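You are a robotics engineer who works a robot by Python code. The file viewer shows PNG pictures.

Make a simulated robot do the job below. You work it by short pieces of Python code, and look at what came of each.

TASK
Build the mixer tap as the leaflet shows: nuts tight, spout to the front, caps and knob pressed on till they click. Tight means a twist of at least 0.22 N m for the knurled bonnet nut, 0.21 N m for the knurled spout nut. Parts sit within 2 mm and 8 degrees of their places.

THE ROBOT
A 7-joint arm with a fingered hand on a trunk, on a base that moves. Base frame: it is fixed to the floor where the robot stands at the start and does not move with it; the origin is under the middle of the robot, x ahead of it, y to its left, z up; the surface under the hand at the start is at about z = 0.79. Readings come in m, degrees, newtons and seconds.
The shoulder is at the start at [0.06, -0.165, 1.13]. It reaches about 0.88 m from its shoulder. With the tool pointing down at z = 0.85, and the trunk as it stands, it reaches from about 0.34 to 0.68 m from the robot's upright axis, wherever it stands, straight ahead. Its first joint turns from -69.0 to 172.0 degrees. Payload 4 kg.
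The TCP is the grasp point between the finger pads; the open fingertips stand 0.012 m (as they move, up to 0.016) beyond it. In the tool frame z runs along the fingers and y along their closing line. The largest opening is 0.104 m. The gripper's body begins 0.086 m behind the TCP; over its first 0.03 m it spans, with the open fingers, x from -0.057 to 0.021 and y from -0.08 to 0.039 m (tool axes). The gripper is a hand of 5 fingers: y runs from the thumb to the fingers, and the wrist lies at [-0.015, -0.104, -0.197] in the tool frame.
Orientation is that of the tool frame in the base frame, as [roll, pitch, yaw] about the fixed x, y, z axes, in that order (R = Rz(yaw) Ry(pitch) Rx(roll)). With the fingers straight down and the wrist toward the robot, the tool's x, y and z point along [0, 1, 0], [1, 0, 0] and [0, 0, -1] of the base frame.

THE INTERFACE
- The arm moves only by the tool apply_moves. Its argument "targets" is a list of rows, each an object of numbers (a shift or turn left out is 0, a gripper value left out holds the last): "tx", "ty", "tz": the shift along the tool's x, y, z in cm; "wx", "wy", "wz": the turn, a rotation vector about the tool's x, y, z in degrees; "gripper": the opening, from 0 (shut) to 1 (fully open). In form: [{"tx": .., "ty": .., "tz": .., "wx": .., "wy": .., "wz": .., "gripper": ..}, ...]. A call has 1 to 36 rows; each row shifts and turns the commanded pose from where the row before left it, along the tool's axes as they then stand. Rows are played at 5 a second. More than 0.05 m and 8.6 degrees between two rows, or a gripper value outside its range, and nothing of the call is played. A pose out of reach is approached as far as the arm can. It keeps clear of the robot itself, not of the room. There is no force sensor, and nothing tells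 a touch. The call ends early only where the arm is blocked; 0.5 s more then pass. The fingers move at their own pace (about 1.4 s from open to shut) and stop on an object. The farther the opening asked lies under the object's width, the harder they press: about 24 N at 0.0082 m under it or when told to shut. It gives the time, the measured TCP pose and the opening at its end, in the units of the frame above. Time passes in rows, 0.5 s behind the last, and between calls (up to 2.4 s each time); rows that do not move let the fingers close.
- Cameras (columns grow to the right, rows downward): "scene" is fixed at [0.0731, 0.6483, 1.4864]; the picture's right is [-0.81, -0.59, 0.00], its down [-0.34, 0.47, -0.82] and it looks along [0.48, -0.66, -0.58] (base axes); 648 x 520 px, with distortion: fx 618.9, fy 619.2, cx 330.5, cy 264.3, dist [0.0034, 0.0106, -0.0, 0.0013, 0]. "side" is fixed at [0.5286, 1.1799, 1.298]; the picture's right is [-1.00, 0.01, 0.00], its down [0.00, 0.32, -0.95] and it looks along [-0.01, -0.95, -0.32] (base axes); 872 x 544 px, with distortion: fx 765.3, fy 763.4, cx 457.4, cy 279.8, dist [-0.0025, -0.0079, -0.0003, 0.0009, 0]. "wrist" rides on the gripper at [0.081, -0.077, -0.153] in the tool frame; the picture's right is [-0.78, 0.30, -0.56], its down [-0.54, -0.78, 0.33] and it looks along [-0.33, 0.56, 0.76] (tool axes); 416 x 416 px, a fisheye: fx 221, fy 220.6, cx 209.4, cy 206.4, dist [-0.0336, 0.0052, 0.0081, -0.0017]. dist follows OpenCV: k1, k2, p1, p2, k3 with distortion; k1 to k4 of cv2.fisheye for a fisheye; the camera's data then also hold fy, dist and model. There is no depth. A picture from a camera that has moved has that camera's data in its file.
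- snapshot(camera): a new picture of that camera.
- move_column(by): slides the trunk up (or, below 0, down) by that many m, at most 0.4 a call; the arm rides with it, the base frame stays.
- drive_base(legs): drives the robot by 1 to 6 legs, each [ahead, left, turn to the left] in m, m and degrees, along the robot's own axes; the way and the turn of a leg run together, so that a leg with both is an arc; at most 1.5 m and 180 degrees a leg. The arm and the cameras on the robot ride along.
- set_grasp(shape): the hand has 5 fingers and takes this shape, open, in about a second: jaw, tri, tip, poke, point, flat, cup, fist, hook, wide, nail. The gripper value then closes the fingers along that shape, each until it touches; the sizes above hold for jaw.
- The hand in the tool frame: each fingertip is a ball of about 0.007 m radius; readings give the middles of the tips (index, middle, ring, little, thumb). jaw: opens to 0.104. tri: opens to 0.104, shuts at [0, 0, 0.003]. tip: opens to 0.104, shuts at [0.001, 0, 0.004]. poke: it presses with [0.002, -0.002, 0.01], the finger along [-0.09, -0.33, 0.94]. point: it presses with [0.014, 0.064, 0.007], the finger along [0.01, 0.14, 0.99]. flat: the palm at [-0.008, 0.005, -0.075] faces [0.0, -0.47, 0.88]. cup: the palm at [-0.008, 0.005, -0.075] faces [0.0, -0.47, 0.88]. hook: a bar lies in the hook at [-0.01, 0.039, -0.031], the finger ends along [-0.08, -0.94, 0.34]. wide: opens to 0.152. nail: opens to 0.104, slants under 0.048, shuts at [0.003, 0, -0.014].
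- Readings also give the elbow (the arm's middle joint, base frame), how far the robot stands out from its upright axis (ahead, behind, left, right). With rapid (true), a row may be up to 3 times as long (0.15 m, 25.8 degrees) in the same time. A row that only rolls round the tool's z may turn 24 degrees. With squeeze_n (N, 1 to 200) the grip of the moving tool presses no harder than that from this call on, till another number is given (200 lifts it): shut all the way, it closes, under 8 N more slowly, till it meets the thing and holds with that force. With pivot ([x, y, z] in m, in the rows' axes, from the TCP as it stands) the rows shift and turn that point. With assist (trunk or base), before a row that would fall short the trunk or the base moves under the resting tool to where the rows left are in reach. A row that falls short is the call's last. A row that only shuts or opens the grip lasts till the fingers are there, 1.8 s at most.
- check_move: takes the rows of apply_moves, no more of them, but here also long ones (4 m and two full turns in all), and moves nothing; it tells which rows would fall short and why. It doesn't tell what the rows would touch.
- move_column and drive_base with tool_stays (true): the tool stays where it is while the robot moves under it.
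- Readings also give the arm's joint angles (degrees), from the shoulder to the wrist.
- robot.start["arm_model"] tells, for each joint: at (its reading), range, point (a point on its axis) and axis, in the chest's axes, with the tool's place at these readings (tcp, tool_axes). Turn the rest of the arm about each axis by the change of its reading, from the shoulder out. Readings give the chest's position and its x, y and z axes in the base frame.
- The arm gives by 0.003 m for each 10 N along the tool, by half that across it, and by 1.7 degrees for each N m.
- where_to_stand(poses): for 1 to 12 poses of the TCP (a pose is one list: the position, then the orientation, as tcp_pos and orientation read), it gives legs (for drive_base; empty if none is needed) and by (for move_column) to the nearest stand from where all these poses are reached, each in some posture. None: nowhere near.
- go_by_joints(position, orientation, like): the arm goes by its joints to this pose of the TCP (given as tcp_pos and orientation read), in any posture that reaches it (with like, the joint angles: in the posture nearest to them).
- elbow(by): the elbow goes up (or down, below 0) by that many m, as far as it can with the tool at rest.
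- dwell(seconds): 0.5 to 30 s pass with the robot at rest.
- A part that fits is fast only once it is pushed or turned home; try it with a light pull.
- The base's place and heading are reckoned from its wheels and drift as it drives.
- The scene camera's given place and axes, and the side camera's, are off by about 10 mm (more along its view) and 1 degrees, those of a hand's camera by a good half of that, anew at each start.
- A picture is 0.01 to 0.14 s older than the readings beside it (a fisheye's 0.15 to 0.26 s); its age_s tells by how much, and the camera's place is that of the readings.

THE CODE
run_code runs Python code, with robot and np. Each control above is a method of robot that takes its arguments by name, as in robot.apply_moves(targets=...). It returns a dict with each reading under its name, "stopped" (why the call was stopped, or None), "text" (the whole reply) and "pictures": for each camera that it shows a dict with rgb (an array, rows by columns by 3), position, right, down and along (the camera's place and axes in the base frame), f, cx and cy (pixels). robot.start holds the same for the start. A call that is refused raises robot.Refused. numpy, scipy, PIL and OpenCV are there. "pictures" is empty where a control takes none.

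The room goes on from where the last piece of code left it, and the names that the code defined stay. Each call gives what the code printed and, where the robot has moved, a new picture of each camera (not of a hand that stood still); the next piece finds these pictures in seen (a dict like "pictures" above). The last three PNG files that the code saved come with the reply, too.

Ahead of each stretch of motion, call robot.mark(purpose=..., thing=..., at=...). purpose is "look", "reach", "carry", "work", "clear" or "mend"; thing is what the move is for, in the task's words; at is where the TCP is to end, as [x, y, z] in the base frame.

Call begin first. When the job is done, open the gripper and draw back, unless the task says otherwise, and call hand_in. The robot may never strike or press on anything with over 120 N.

Request:
begin()

```text
The code runs in /workdir/runs/start0.
t: 0.0
tcp_pos: [0.52, -0.04, 1.0922]
orientation: [-179.8, -0.1, 90.0]
width: 0.1037
shape: jaw
fingertips: [[0.006, 0.0584, 0.0022], [-0.0113, 0.0595, 0.0039], [-0.0276, 0.0597, 0.0002], [-0.0434, 0.057, -0.0185], [0.0001, -0.0591, 0.0014]]
joint angles: [93.7, 33.7, -65.0, 111.8, -114.1, 104.0, -111.0]
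elbow: [0.3527, -0.3399, 1.1532]
trunk travel left (down, up): [-0.625, 0.285]
robot x, y, heading: [0.0018, -0.0047, -0.1]
stands out: [0.597, 0.24, 0.24, 0.415]
chest position: [0.0029, -0.0029, 1.13]
chest axes: [[1.0, 0.0, -0.0027], [0.0, 1.0, 0.0021], [0.0027, -0.0021, 1.0]]
at 0 s; pictures: scene, wrist, side
```

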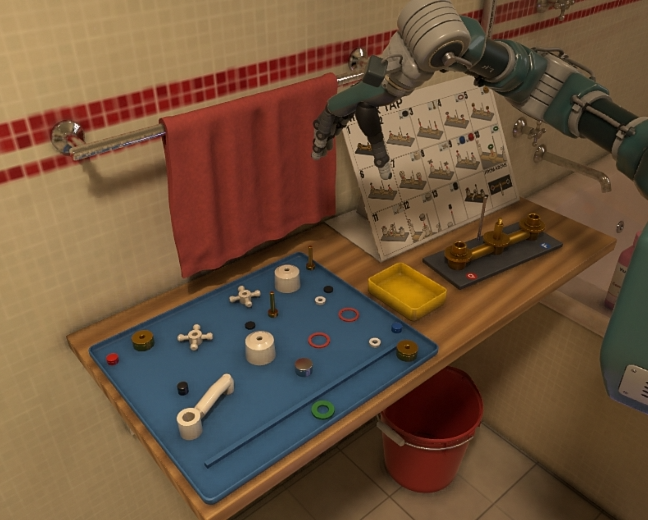

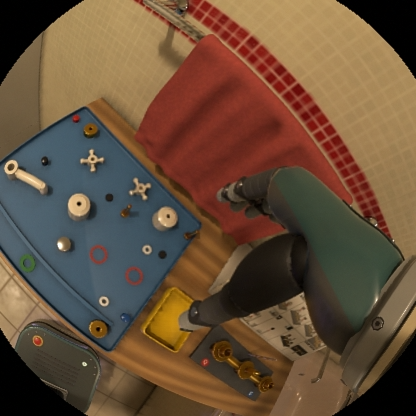

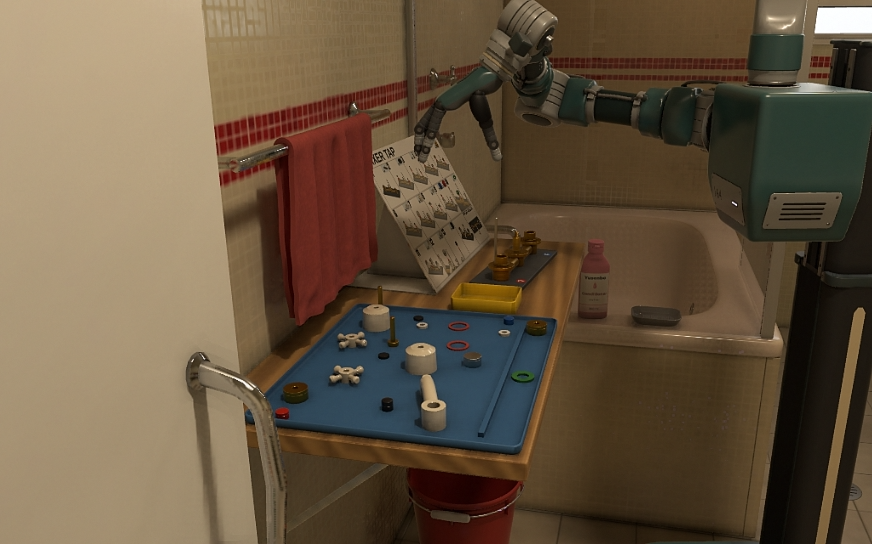

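```python
import cv2, os, json
from PIL import Image
print(robot.start.keys())
P=robot.start['pictures']
for k,v in P.items():
    print(k,{a:(b if a!='rgb' else b.shape) for a,b in v.items()})
print(robot.start['arm_model'])
def crop(img,box,s,name):
    x0,y0,x1,y1=box
    im=Image.fromarray(img[y0:y1,x0:x1]).resize(((x1-x0)*s,(y1-y0)*s),Image.LANCZOS); im.save(name)
crop(P['scene']['rgb'],(330,60,570,300),5,'a.png')
crop(P['side']['rgb'],(350,120,570,320),5,'b.png')
print([m for m in dir(robot) if not m.startswith('_')])
print(os.listdir('.'))
```

```text
dict_keys(['stopped', 'text', 't', 'tcp_pos', 'orientation', 'width', 'shape', 'fingertips', 'joint angles', 'elbow', 'trunk travel left (down, up)', 'robot x, y, heading', 'stands out', 'chest position', 'chest axes', 'pictures', 'arm_model'])
scene {'position': array([0.0731, 0.6483, 1.4864]), 'right': array([-0.8104, -0.5859,  0.    ]), 'down': array([-0.3392,  0.4692, -0.8153]), 'along': array([ 0.4777, -0.6607, -0.579 ]), 'f': 618.9, 'cx': 330.5, 'cy': 264.3, 'fy': 619.2, 'dist': array([ 0.0034,  0.0106, -0.    ,  0.0013,  0.    ]), 'model': 'radial', 'age_s': 0.068, 'rgb': (520, 648, 3)}
wrist {'position': array([0.4437, 0.0403, 1.2446]), 'right': array([ 0.296 , -0.7776,  0.5547]), 'down': array([-0.7785, -0.5329, -0.3316]), 'along': array([ 0.5534, -0.3337, -0.7632]), 'f': 221.0, 'cx': 209.4, 'cy': 206.4, 'fy': 220.6, 'dist': array([-0.0336,  0.0052,  0.0081, -0.0017]), 'model': 'fisheye', 'age_s': 0.234, 'rgb': (416, 416, 3)}
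side {'position': array([0.5286, 1.1799, 1.298 ]), 'right': array([-0.9999,  0.0144,  0.    ]), 'down': array([ 0.0046,  0.3211, -0.947 ]), 'along': array([-0.0136, -0.9469, -0.3212]), 'f': 765.3, 'cx': 457.4, 'cy': 279.8, 'fy': 763.4, 'dist': array([-0.0025, -0.0079, -0.0003,  0.0009,  0.    ]), 'model': 'radial', 'age_s': 0.067, 'rgb': (544, 872, 3)}
{'at': [93.72, 33.7, -64.97, 111.84, -114.12, 104.02, -111.01], 'range': [[-66.0, 170.0], [-23.0, 147.0], [-147.0, 147.0], [2.0, 144.0], [-164.0, 164.0], [-115.0, 115.0], [-172.0, 172.0]], 'point': [[0.0569, -0.0927, 0.0003], [0.0569, -0.1627, 0.0004], [0.1416, -0.2193, 0.0063], [0.3486, -0.3362, 0.029], [0.3809, -0.248, 0.0745], [0.4092, -0.0507, 0.1617], [0.4425, -0.0508, 0.1179]], 'axis': [[0.0, -1.0, 0.0021], [0.0677, -0.0021, -0.9977], [0.83, -0.5548, 0.0574], [-0.2956, -0.3502, 0.8888], [0.1302, 0.9069, 0.4006], [-0.743, 0.3568, -0.5662], [0.6054, -0.0024, -0.7959]], 'slides': [False, False, False, False, False, False, False], 'tcp': [0.5145, -0.0363, -0.0352], 'tool_axes': [[0.0, 1.0, -0.0031], [1.0, 0.0, 0.0045], [0.0045, -0.0031, -1.0]]}
['Refused', 'start']
['now.json', '.link', '.new', 'a.png', '.mark', '.shown', 'printed.txt', 'pics', 'b.png']
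at 0 s; pictures: a.png, b.png
```

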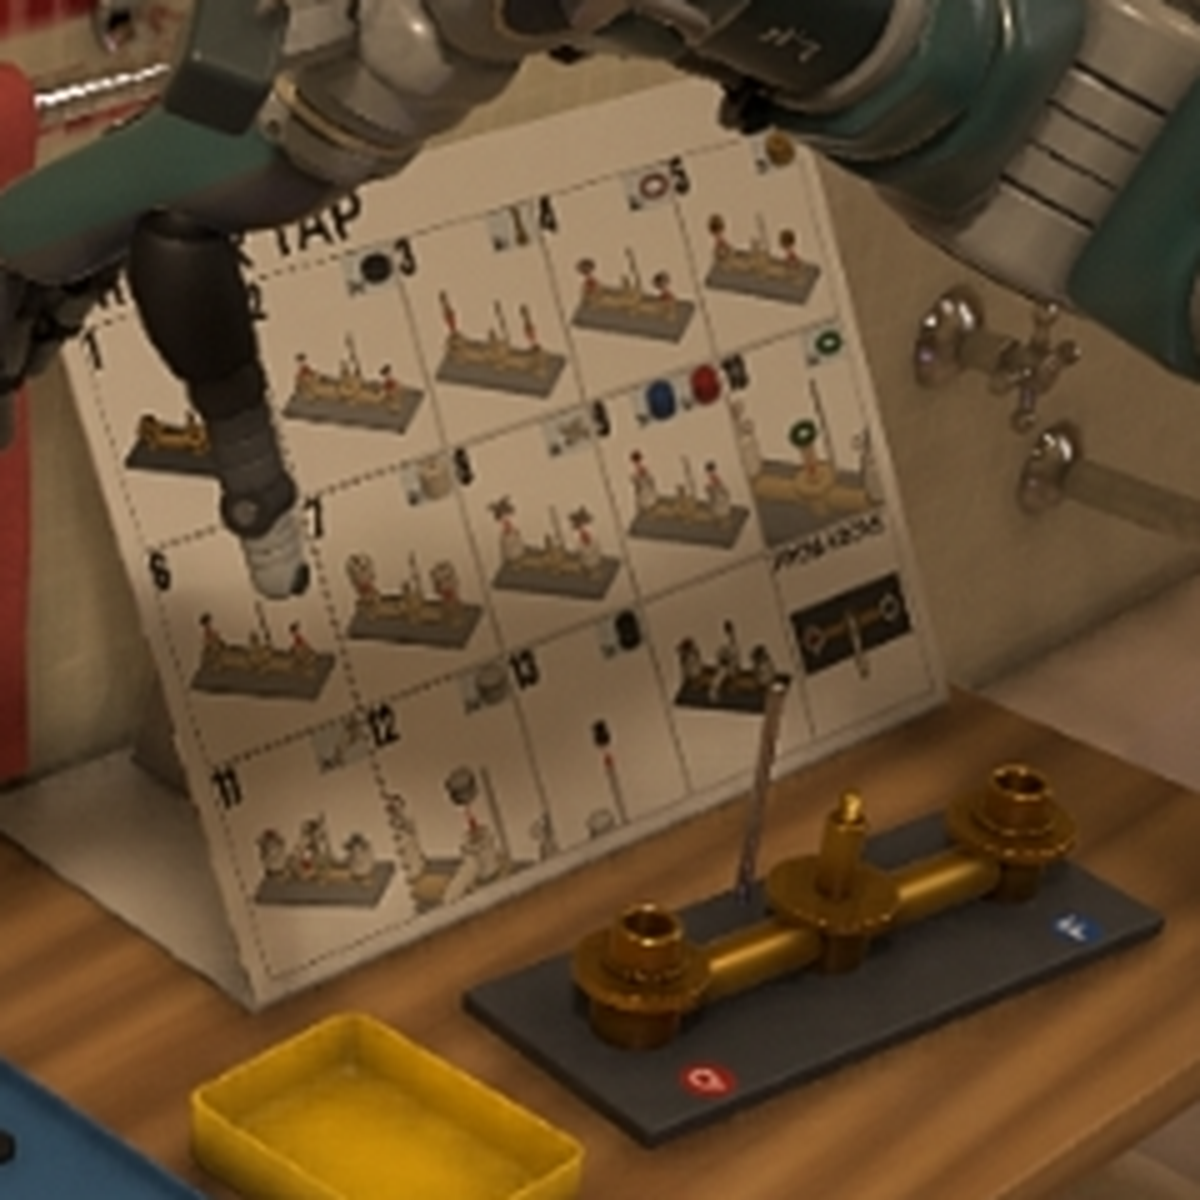

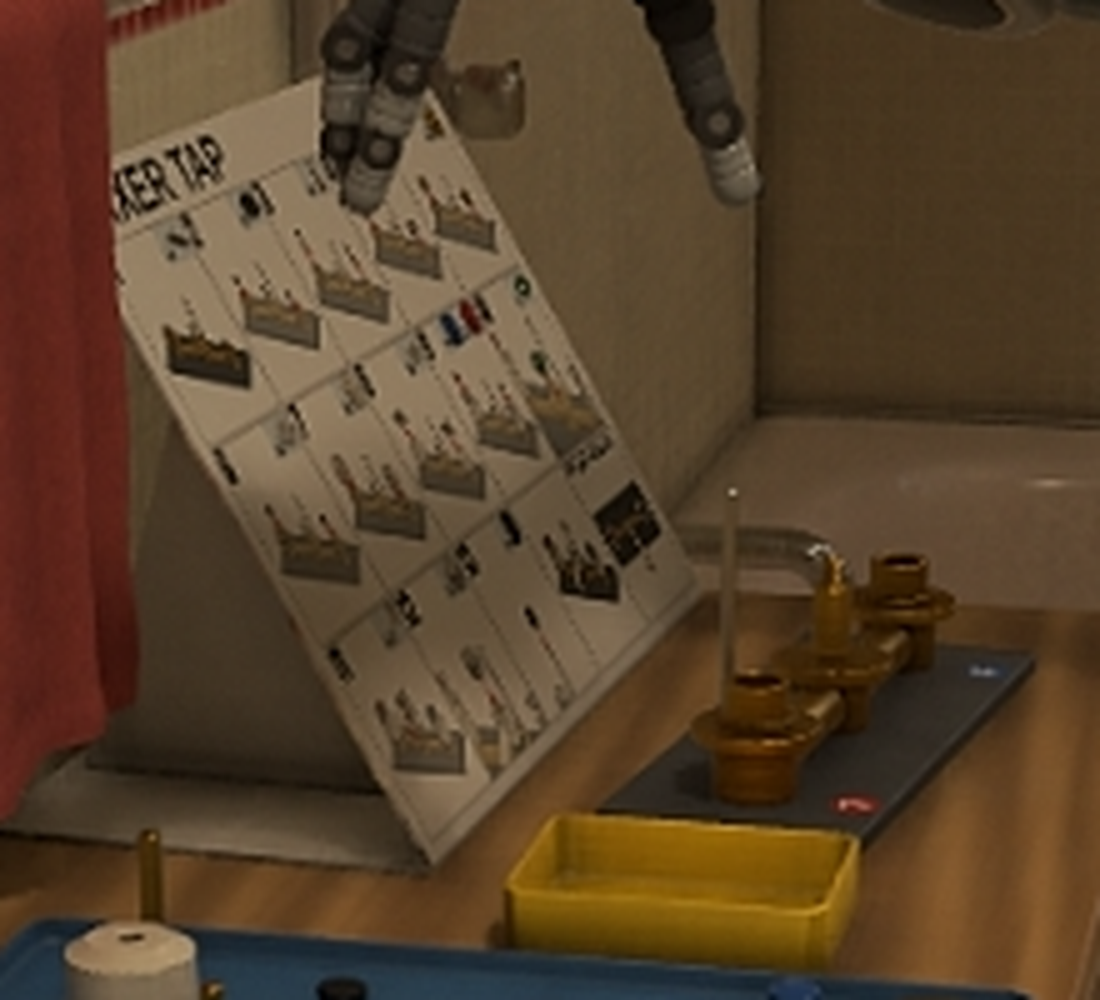

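```python
crop(P['scene']['rgb'],(80,230,280,450),6,'a.png')
crop(P['scene']['rgb'],(230,230,450,440),6,'b.png')
crop(P['side']['rgb'],(240,270,580,460),4,'c.png')
print(open('now.json').read()[:1500]); print(os.listdir('pics'))
import time
```

```text
{"scene": "pics/001_scene", "wrist": "pics/001_wrist", "side": "pics/001_side"}
['001_scene.png', '000_scene.png', '000_wrist.json', '000_scene.json', '001_wrist.json', '001_side.png', '001_side.json', '001_wrist.png', '000_wrist.png', '000_side.json', '001_scene.json', '000_side.png']
at 0 s; pictures: a.png, b.png, c.png
```

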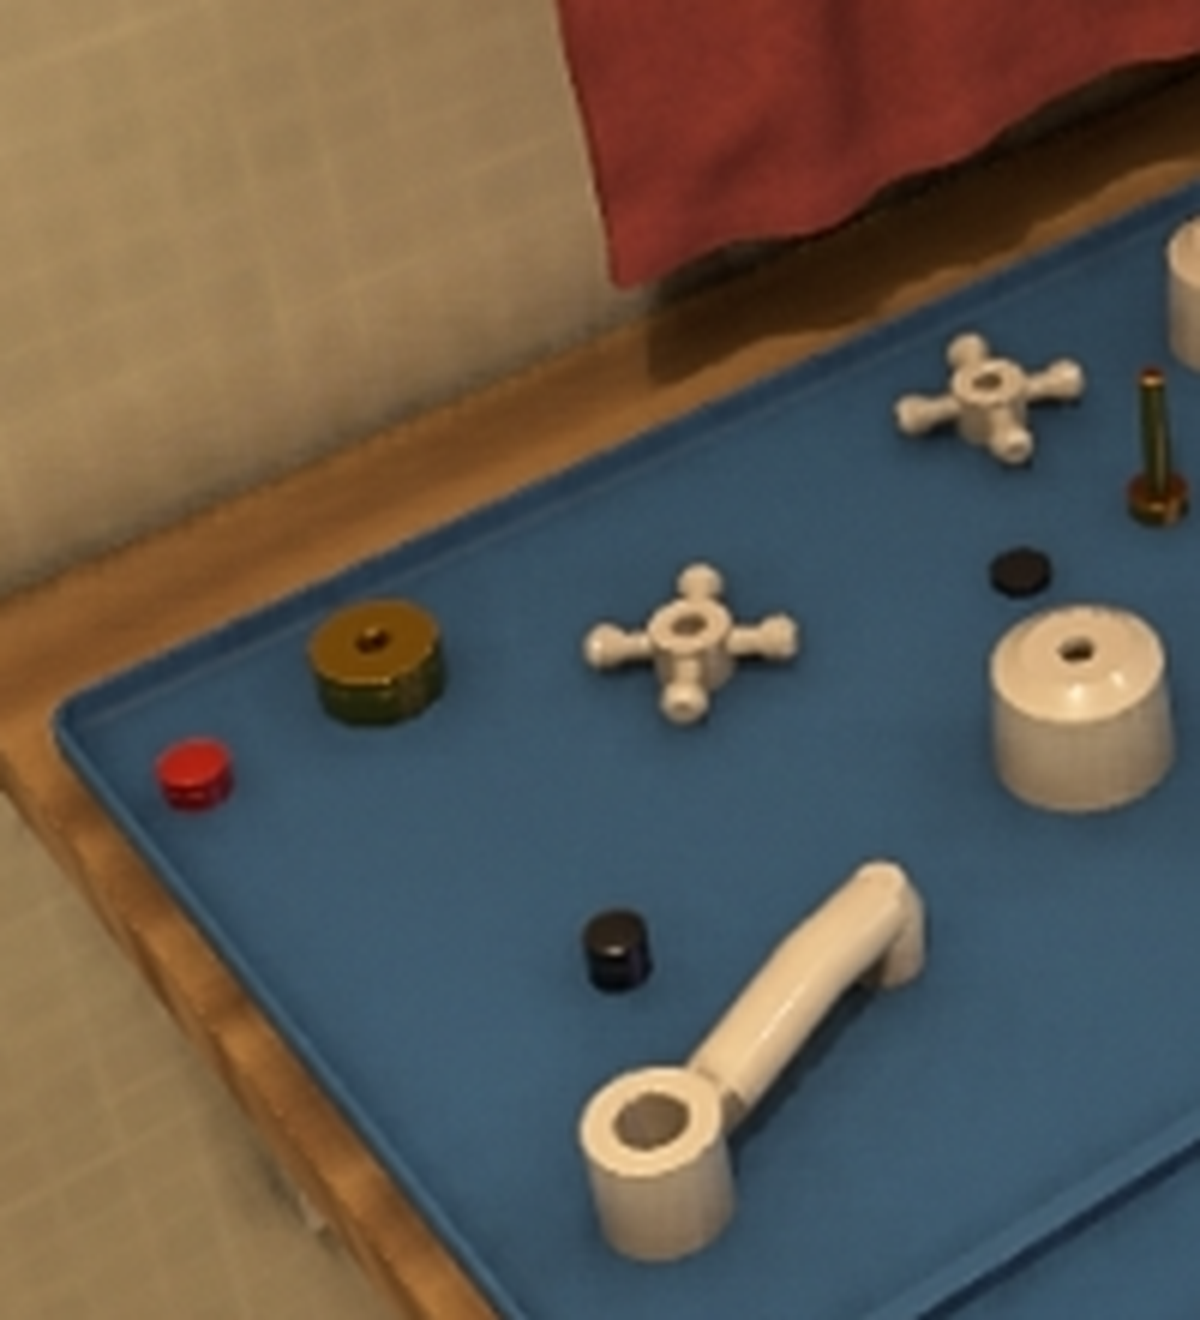

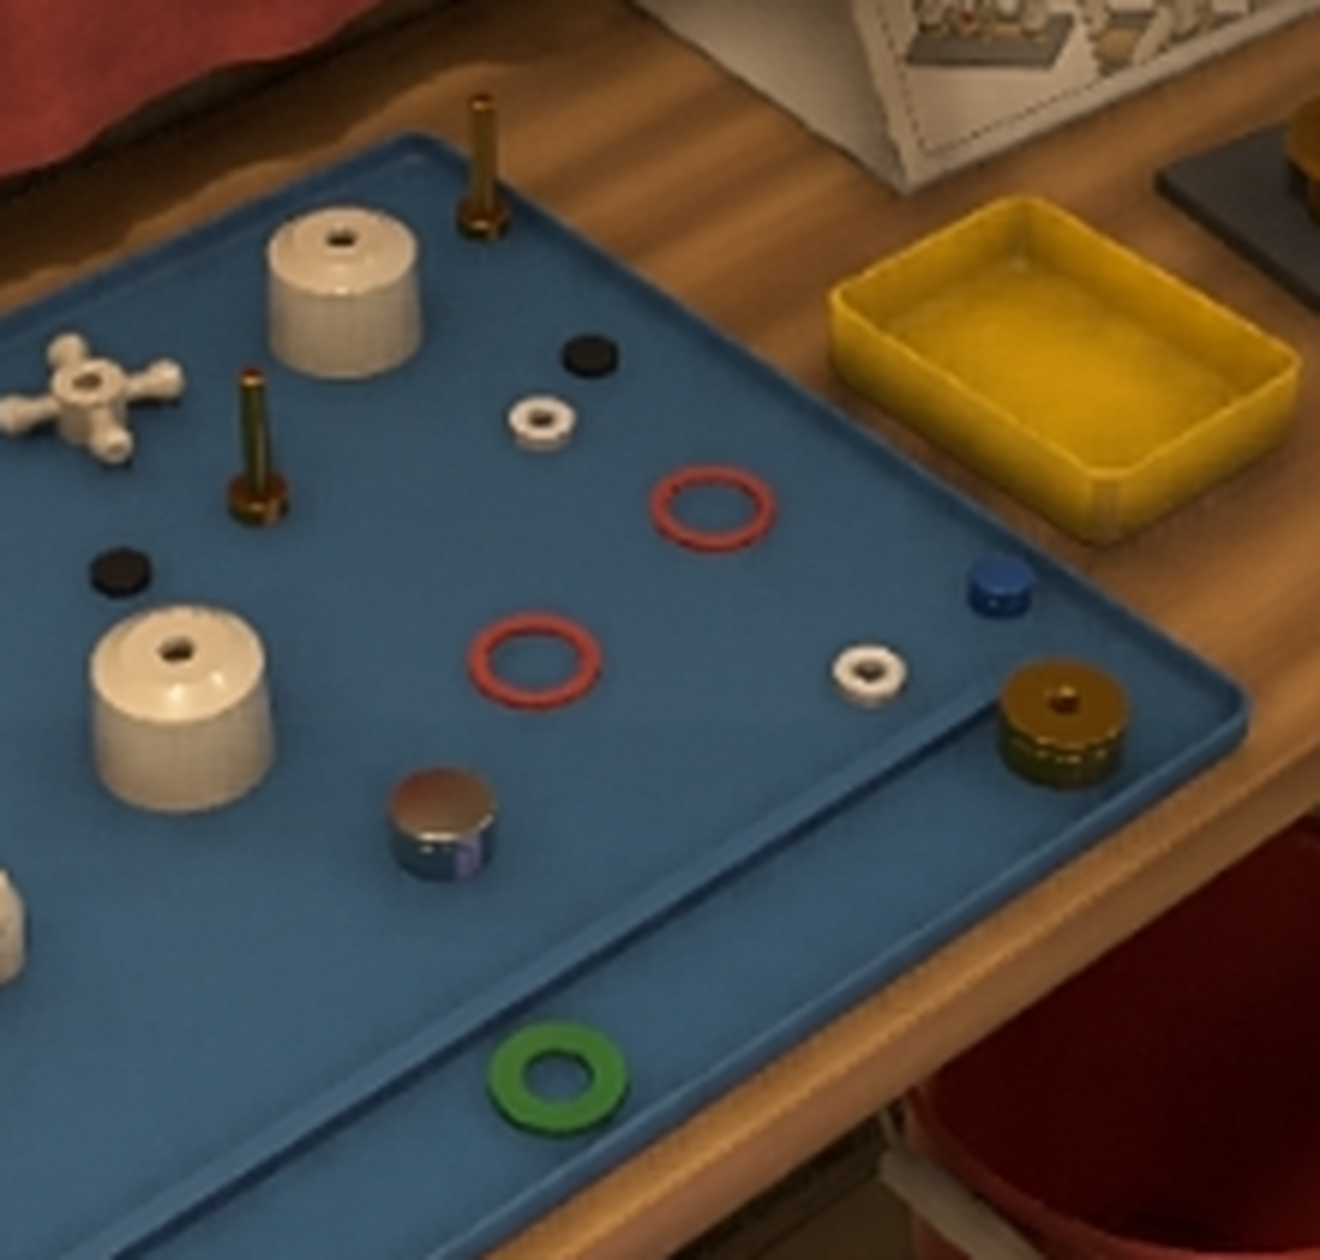

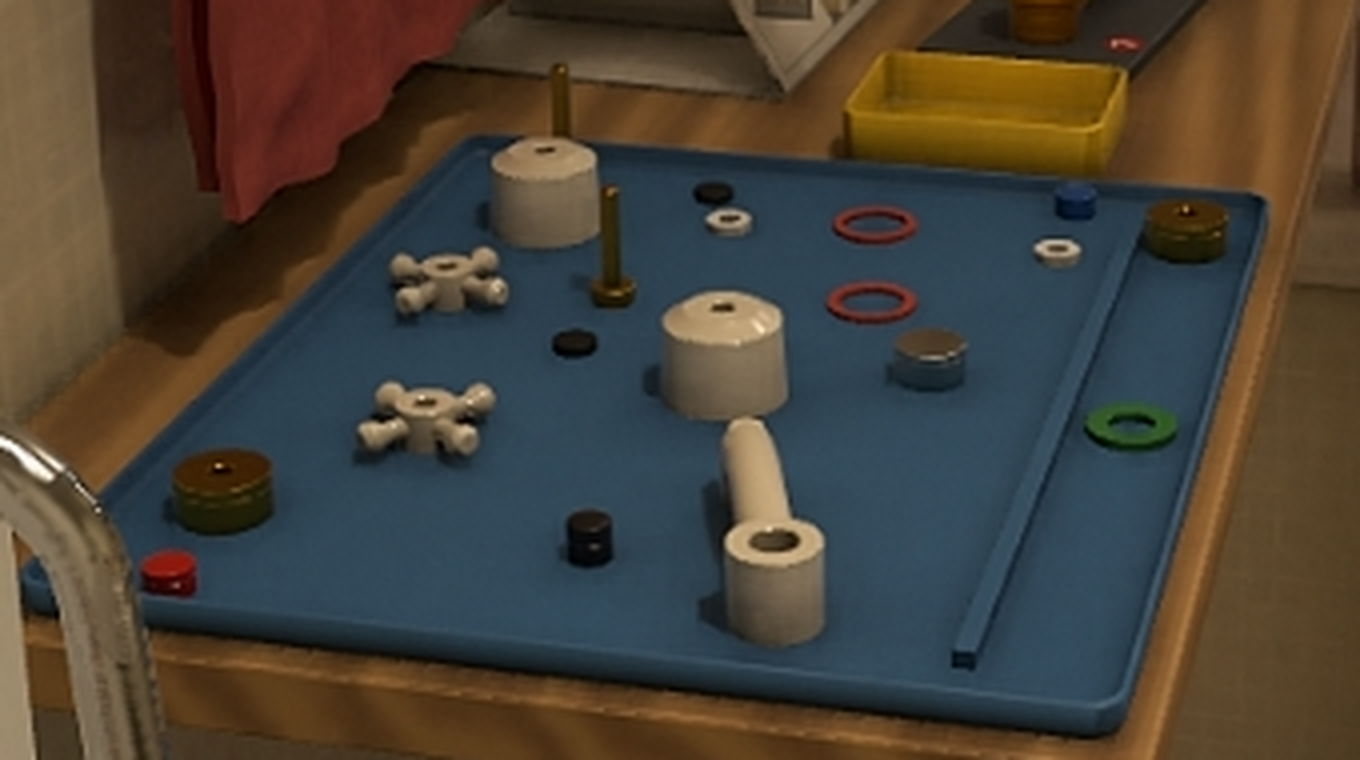

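```python
lib = r'''
import numpy as np, cv2, json, pickle
from PIL import Image, ImageDraw
from scipy.spatial.transform import Rotation as Rot
from scipy.optimize import least_squares
np.set_printoptions(precision=4,suppress=True,linewidth=160)
def Rof(o): return Rot.from_euler('xyz',o,degrees=True).as_matrix()
def oof(R): return Rot.from_matrix(R).as_euler('xyz',degrees=True)
def rv(v): return Rot.from_rotvec(np.radians(v)).as_matrix()
def vr(R): return np.degrees(Rot.from_matrix(R).as_rotvec())
def orth(M):
    u,s,vt=np.linalg.svd(M); return u@vt
def camof(p):
    return dict(pos=np.array(p['position'],float),R=orth(np.array([p['right'],p['down'],p['along']],float).T),
                fx=p['f'],fy=p['fy'],cx=p['cx'],cy=p['cy'],dist=np.array(p['dist'],float),model=p['model'])
def proj(c,X):
    X=np.asarray(X,float); one=X.ndim==1; X=np.atleast_2d(X)
    q=(X-c['pos'])@c['R']; d=c['dist']
    if c['model']=='fisheye':
        r=np.hypot(q[:,0],q[:,1]); th=np.arctan2(r,q[:,2]); t2=th*th
        td=th*(1+t2*(d[0]+t2*(d[1]+t2*(d[2]+t2*d[3])))); s=td/np.maximum(r,1e-12)
        x=q[:,0]*s; y=q[:,1]*s
    else:
        a=q[:,0]/q[:,2]; b=q[:,1]/q[:,2]; r2=a*a+b*b; k=1+r2*(d[0]+r2*(d[1]+r2*d[4]))
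        x=a*k+2*d[2]*a*b+d[3]*(r2+2*a*a); y=b*k+d[2]*(r2+2*b*b)+2*d[3]*a*b
    o=np.stack([c['fx']*x+c['cx'],c['fy']*y+c['cy']],1)
    return o[0] if one else o
def ray(c,uv):
    uv=np.asarray(uv,float); one=uv.ndim==1; uv=np.atleast_2d(uv)
    x=(uv[:,0]-c['cx'])/c['fx']; y=(uv[:,1]-c['cy'])/c['fy']; d=c['dist']
    if c['model']=='fisheye':
        td=np.hypot(x,y); th=td.copy()
        for i in range(30):
            t2=th*th; th=td/(1+t2*(d[0]+t2*(d[1]+t2*(d[2]+t2*d[3]))))
        s=np.sin(th)/np.maximum(td,1e-12); q=np.stack([x*s,y*s,np.cos(th)],1)
    else:
        a=x.copy(); b=y.copy()
        for i in range(20):
            r2=a*a+b*b; k=1+r2*(d[0]+r2*(d[1]+r2*d[4]))
            a,b=(x-2*d[2]*a*b-d[3]*(r2+2*a*a))/k,(y-d[2]*(r2+2*b*b)-2*d[3]*a*b)/k
        q=np.stack([a,b,np.ones_like(a)],1); q/=np.linalg.norm(q,axis=1)[:,None]
    o=q@c['R'].T
    return o[0] if one else o
def onz(c,uv,z):
    r=ray(c,uv); t=(z-c['pos'][2])/r[...,2]; return c['pos']+r*np.asarray(t)[...,None]
def tri(obs):
    A=np.zeros((3,3)); b=np.zeros(3)
    for c,uv in obs:
        r=ray(c,uv); M=np.eye(3)-np.outer(r,r); A+=M; b+=M@c['pos']
    X=np.linalg.solve(A,b)
    return X,[proj(c,X)-np.array(uv) for c,uv in obs]
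def zoom(img,box,s,name=None,pts=None,lines=None,gain=1.0,gamma=1.0,grid=10):
    x0,y0,x1,y1=[int(round(v)) for v in box]
    im=Image.fromarray(img).crop((x0,y0,x1,y1)).resize(((x1-x0)*s,(y1-y0)*s),Image.BICUBIC)
    if gain!=1 or gamma!=1:
        im=Image.fromarray((np.clip(np.asarray(im)/255.*gain,0,1)**gamma*255).astype(np.uint8))
    d=ImageDraw.Draw(im)
    f=lambda p:((p[0]-x0+0.5)*s,(p[1]-y0+0.5)*s)
    if grid:
        for x in range(-(-x0//grid)*grid,x1,grid):
            u=f((x,0))[0]; d.line([u,0,u,6],fill=(255,255,0)); d.text((u+2,6),str(x),fill=(255,255,0))
        for y in range(-(-y0//grid)*grid,y1,grid):
            v=f((0,y))[1]; d.line([0,v,6,v],fill=(255,255,0)); d.text((8,v-5),str(y),fill=(255,255,0))
    cols=[(0,255,0),(0,255,255),(255,0,255),(255,255,0),(255,128,0),(255,255,255)]
    if pts is not None:
        for p in pts:
            u,v=f(p); d.line([u-4,v,u+4,v],fill=(0,255,0)); d.line([u,v-4,u,v+4],fill=(0,255,0))
    if lines is not None:
        for i,L in enumerate(lines):
            for p in L:
                u,v=f(p); d.ellipse([u-1,v-1,u+1,v+1],fill=cols[i%6])
    if name: im.save(name)
    return im
def tile(ims,name,cols=2):
    w=max(i.width for i in ims); h=max(i.height for i in ims); rows=-(-len(ims)//cols)
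    o=Image.new('RGB',(w*cols,h*rows))
    for k,i in enumerate(ims): o.paste(i,((k%cols)*w,(k//cols)*h))
    o.save(name)
def circ(c,r,n=48,R=None):
    a=np.linspace(0,2*np.pi,n,endpoint=False); p=np.stack([r*np.cos(a),r*np.sin(a),0*a],1)
    if R is not None: p=p@R.T
    return p+np.asarray(c)
def rectify(img,c,o,ex,ey,w,h,res):
    u,v=np.meshgrid(np.arange(int(w/res))*res,np.arange(int(h/res))*res)
    X=np.asarray(o)+u[...,None]*np.asarray(ex)+v[...,None]*np.asarray(ey)
    p=proj(c,X.reshape(-1,3)).reshape(u.shape+(2,)).astype(np.float32)
    return cv2.remap(img,p[...,0],p[...,1],cv2.INTER_CUBIC)
'''
open('lib.py','w').write(lib); exec(lib)
C0={k:camof(v) for k,v in P.items()}
a=lambda x,y:((x/6)+80-.5,(y/6)+230-.5)
b=lambda x,y:((x/6)+230-.5,(y/6)+230-.5)
c=lambda x,y:((x/4)+240-.5,(y/4)+270-.5)
sa=lambda x,y:((x/5)+330-.5,(y/5)+60-.5)
sb=lambda x,y:((x/5)+350-.5,(y/5)+120-.5)
OB0={'redcap':(a(194,764),c(169,564)),'nutA':(a(374,641),c(222,468)),'crossA':(a(688,624),c(426,401)),'crossB':(a(988,382),c(448,266)),
'knob':(a(615,933),c(589,522)),'spout':(a(652,1121),c(775,540)),'shroudA':(a(1076,650),c(722,307)),'discA':(a(1021,568),c(574,340)),
'stemA':(b(251,374),c(611,188)),'stemB':(b(483,99),c(560,66)),'shroudB':(b(341,237),c(546,149)),'discB':(b(590,352),c(713,189)),
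'washB':(b(541,418),c(729,217)),'ringB':(b(713,505),c(875,222)),'ringA':(b(535,658),c(872,299)),'snut':(b(442,804),c(931,344)),
'green':(b(558,1074),c(1131,422)),'washA':(b(869,670),c(1057,248)),'bluecap':(b(1000,577),c(1076,193)),'nutB':(b(1063,702),c(1186,211)),
'seatL':(sa(646,917),sb(758,680)),'seatR':(sa(1018,777),sb(899,561)),'post':(sa(851,796),sb(836,560)),'rod':(sa(779,682),sb(733,491)),
'lfBL':(sa(256,1008),sb(432,866)),'lfBR':(sa(947,697),sb(703,592)),'plFL':(sa(650,1135),sb(858,832)),'plFR':(sa(1162,918),sb(1036,653)),'C':(sa(707,1079),sb(855,804)),'F':(sa(1076,927),sb(985,671))}
for k,(p,q) in OB0.items():
    X,r=tri([(C0['scene'],p),(C0['side'],q)]); print(k,X,np.round(r,1).ravel(), proj(C0['wrist'],X).round(1))
zoom(P['wrist']['rgb'],(0,90,210,350),5,'a.png')
zoom(P['wrist']['rgb'],(170,250,340,416),7,'b.png')
```

```text
redcap [0.7474 0.2857 0.8187] [ 0.8  2.5 -1.9 -2.4] [ 68.8 112.4]
nutA [0.7393 0.2325 0.8264] [ 0.8  2.2 -1.6 -2.2] [ 82.3 122.7]
crossA [0.6764 0.18   0.8267] [ 0.9  2.5 -1.8 -2.3] [ 82.  151.6]
crossB [0.6827 0.0564 0.8267] [ 0.8  2.1 -1.5 -2. ] [128.1 180.2]
knob [0.6122 0.2665 0.8233] [ 1.   3.  -2.2 -2.6] [ 35.9 152.5]
spout [0.5498 0.3107 0.8397] [ 1.   3.4 -2.4 -2.8] [  2.8 159.1]
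shroudA [0.5713 0.1433 0.8465] [ 0.9  2.5 -1.7 -2.1] [ 65.9 194.3]
discA [0.6299 0.1023 0.8152] [ 0.8  2.4 -1.7 -2.2] [ 97.1 189.1]
stemA [0.6172 0.0586 0.8607] [ 0.8  2.4 -1.6 -2.1] [114.9 197. ]
stemB [ 0.6487 -0.0863  0.8608] [ 0.6  1.8 -1.2 -1.6] [183.1 223.6]
shroudB [ 0.6497 -0.0191  0.8477] [ 0.8  2.1 -1.4 -1.9] [153.6 207.8]
discB [ 0.5816 -0.0492  0.8174] [ 0.7  2.1 -1.4 -1.8] [147.3 246.5]
washB [ 0.5738 -0.0147  0.8184] [ 0.8  2.2 -1.5 -1.9] [131.5 241.2]
ringB [ 0.5128 -0.0132  0.8166] [ 0.9  2.5 -1.6 -2. ] [117.6 267.4]
ringA [0.5154 0.0662 0.8161] [ 1.   2.7 -1.9 -2.2] [ 83.1 245. ]
snut [0.4946 0.1324 0.8268] [ 1.1  3.1 -2.2 -2.5] [ 49.4 234. ]
green [0.4243 0.1789 0.8167] [ 1.2  3.6 -2.5 -2.6] [ 13.8 252.7]
washA [0.4393 0.0211 0.8189] [ 1.1  2.9 -2.  -2.2] [ 86.1 292. ]
bluecap [ 0.4278 -0.0256  0.8244] [ 1.   2.7 -1.8 -2. ] [106.3 309.5]
nutB [0.3859 0.014  0.8318] [ 1.   2.8 -1.9 -2. ] [ 78.7 319.7]
seatL [ 0.4269 -0.2358  0.8714] [ 1.   2.7 -1.6 -2.1] [210.8 349.6]
seatR [ 0.3547 -0.4058  0.8728] [ 0.9  2.5 -1.4 -1.8] [257.2 386.2]
post [ 0.3893 -0.3187  0.896 ] [ 0.7  2.  -1.2 -1.5] [242.8 373.5]
rod [ 0.4304 -0.3389  0.9203] [ 0.8  2.2 -1.2 -1.7] [262.6 359.4]
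lfBL [ 0.5518 -0.1767  0.8155] [ 0.7  1.9 -1.2 -1.6] [192.4 285.6]
lfBR [ 0.43   -0.5455  0.8198] [ 0.7  1.9 -1.1 -1.5] [281.4 360.7]
plFL [ 0.3915 -0.1776  0.8275] [ 0.7  1.8 -1.1 -1.3] [170.7 353.6]
plFR [ 0.2926 -0.4149  0.828 ] [ 0.8  2.2 -1.3 -1.6] [240.2 402.2]
C [ 0.3894 -0.2206  0.8252] [ 0.9  2.5 -1.6 -1.9] [187.5 359. ]
F [ 0.3176 -0.3916  0.8268] [ 0.8  2.1 -1.3 -1.5] [236.3 393.9]
at 0 s; pictures: a.png, b.png
```

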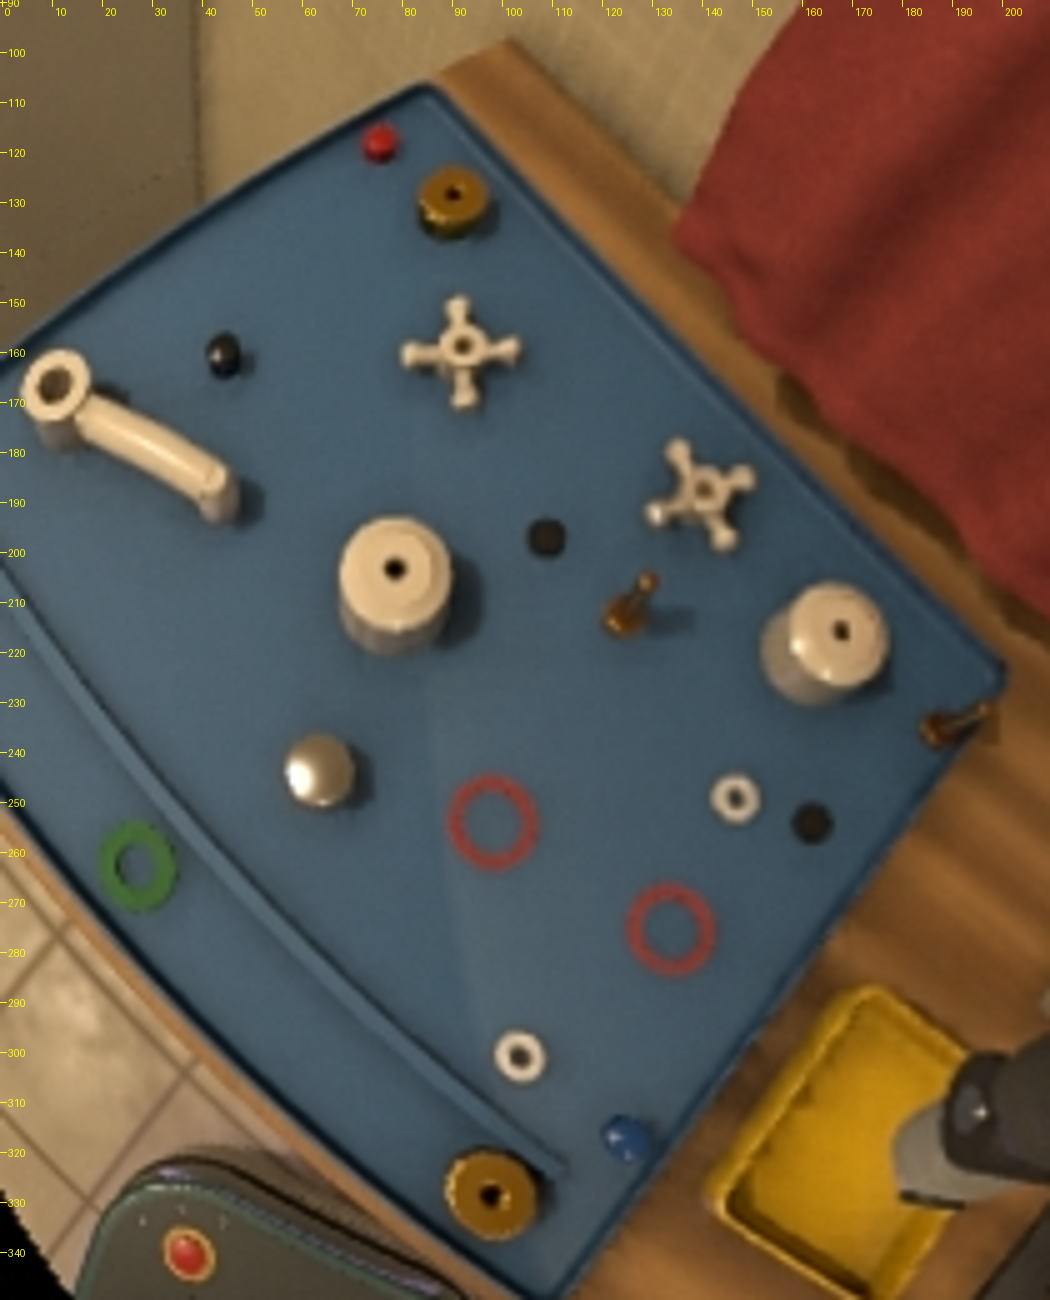

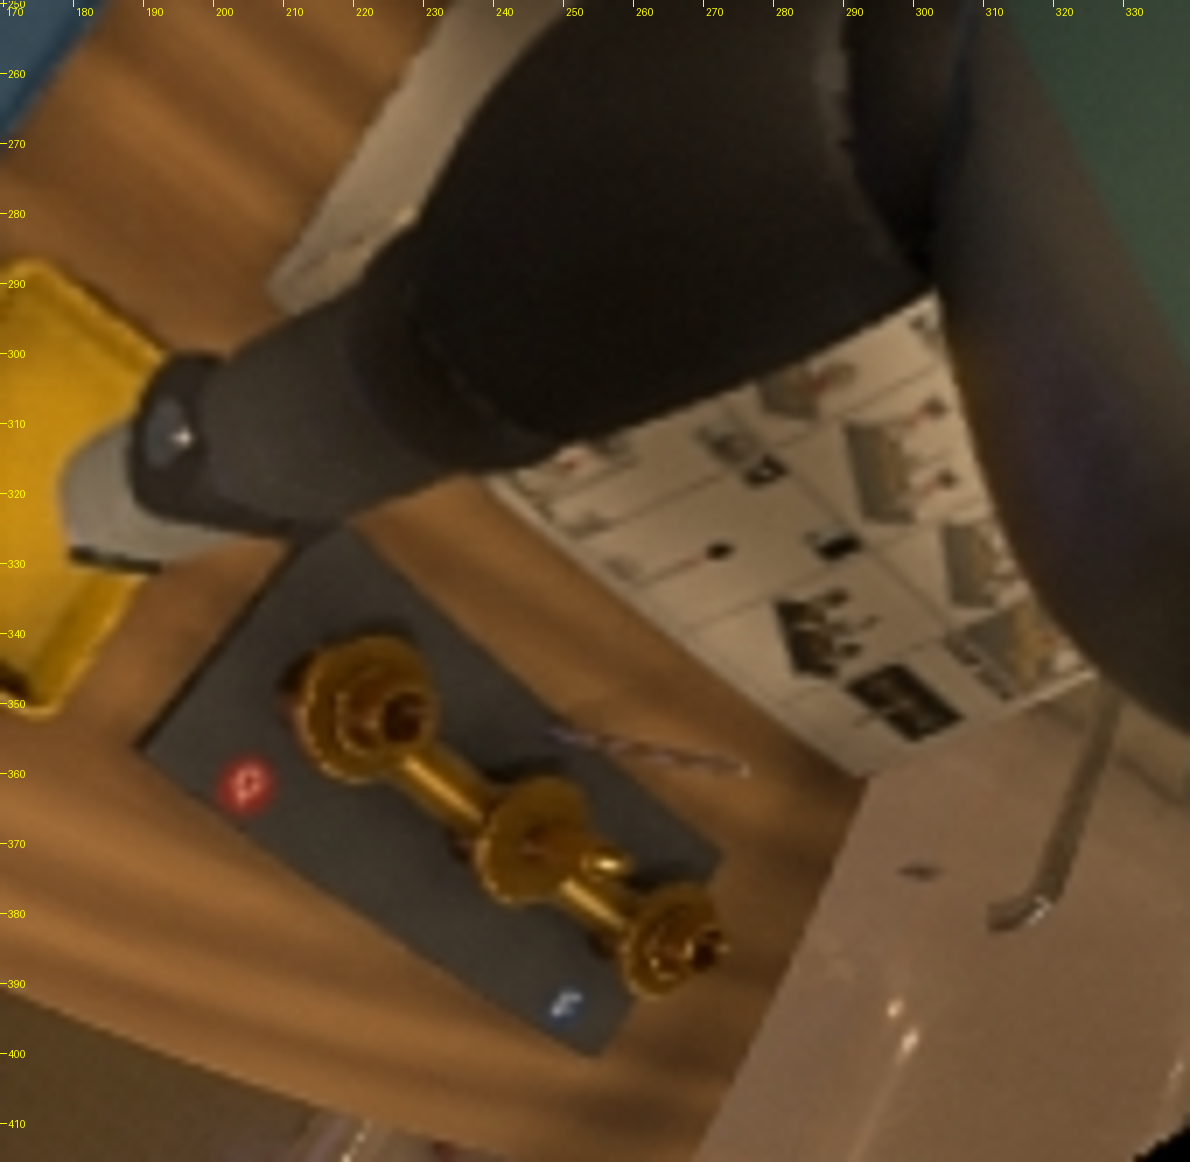

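```python
wa=lambda x,y:(x/5-.5,y/5+90-.5)
wb=lambda x,y:(x/7+170-.5,y/7+250-.5)
W0={'redcap':wa(380,141),'nutA':wa(453,194),'crossA':wa(463,346),'crossB':wa(704,490),'knob':wa(224,352),'spout':wa(55,385),'shroudA':wa(395,569),
'discA':wa(547,537),'stemA':wa(648,580),'stemB':wa(988,709),'shroudB':wa(842,631),'discB':wa(813,823),'washB':wa(736,798),'ringB':wa(671,929),'ringA':wa(493,822),
'snut':wa(319,769),'green':wa(138,866),'washA':wa(520,1056),'bluecap':wa(629,1139),'nutB':wa(490,1196),
'seatL':wb(403,716),'seatR':wb(707,948),'post':wb(618,864),'rod':wb(745,770),'lfBL':wb(268,290),'lfBR':wb(862,778),'C':wb(246,786),'F':wb(567,1005)}
lib2=r'''
CAMP=np.array([0.081,-0.077,-0.153])
def pose_of(r): return np.array(r['tcp_pos'],float),Rof(r['orientation'])
class Cal:
    def __init__(s,P,r0):
        s.c0={k:camof(v) for k,v in P.items()}
        p,R=pose_of(r0); w=s.c0['wrist']
        s.wp=R.T@(w['pos']-p); s.wR=R.T@w['R']
        s.x={k:np.zeros(6) for k in ('scene','side','wrist')}
        s.frames={}; s.obs=[]; s.pts={}; s.dp={}; s.tobs=[]
    def fixed(s,k,x=None):
        x=s.x[k] if x is None else x
        c=dict(s.c0[k]); c['pos']=c['pos']+x[:3]*1e-3; c['R']=rv(x[3:])@c['R']; return c
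    def wrist(s,p,R,x=None):
        x=s.x['wrist'] if x is None else x
        c=dict(s.c0['wrist']); c['pos']=p+R@(s.wp+x[:3]*1e-3); c['R']=R@rv(x[3:])@s.wR; return c
'''
open('lib2.py','w').write(lib2); exec(lib2)
cal=Cal(P,robot.start); print(cal.wp,cal.wR)
p0,R0=pose_of(robot.start)
tips=np.array(robot.start['fingertips'])
T=p0+tips@R0.T
ims=[zoom(P['scene']['rgb'],(300,110,410,190),8,pts=proj(C0['scene'],T)),zoom(P['side']['rgb'],(405,100,515,180),8,pts=proj(C0['side'],T))]
tile(ims,'a.png',1)
zoom(P['wrist']['rgb'],(160,160,300,350),6,'b.png',pts=proj(C0['wrist'],T),gamma=.7)
print(open('pics/001_wrist.json').read())
```

```text
[ 0.0806 -0.0768 -0.152 ] [[-0.7766 -0.5335 -0.335 ]
 [ 0.2941 -0.7774  0.5561]
 [-0.5571  0.3334  0.7606]]
{"position": [0.4437, 0.0403, 1.2446], "right": [0.296, -0.7776, 0.5547], "down": [-0.7785, -0.5329, -0.3316], "along": [0.5534, -0.3337, -0.7632], "f": 221.0, "cx": 209.4, "cy": 206.4, "fy": 220.6, "dist": [-0.0336, 0.0052, 0.0081, -0.0017], "model": "fisheye", "age_s": 0.234}
at 0 s; pictures: a.png, b.png
```

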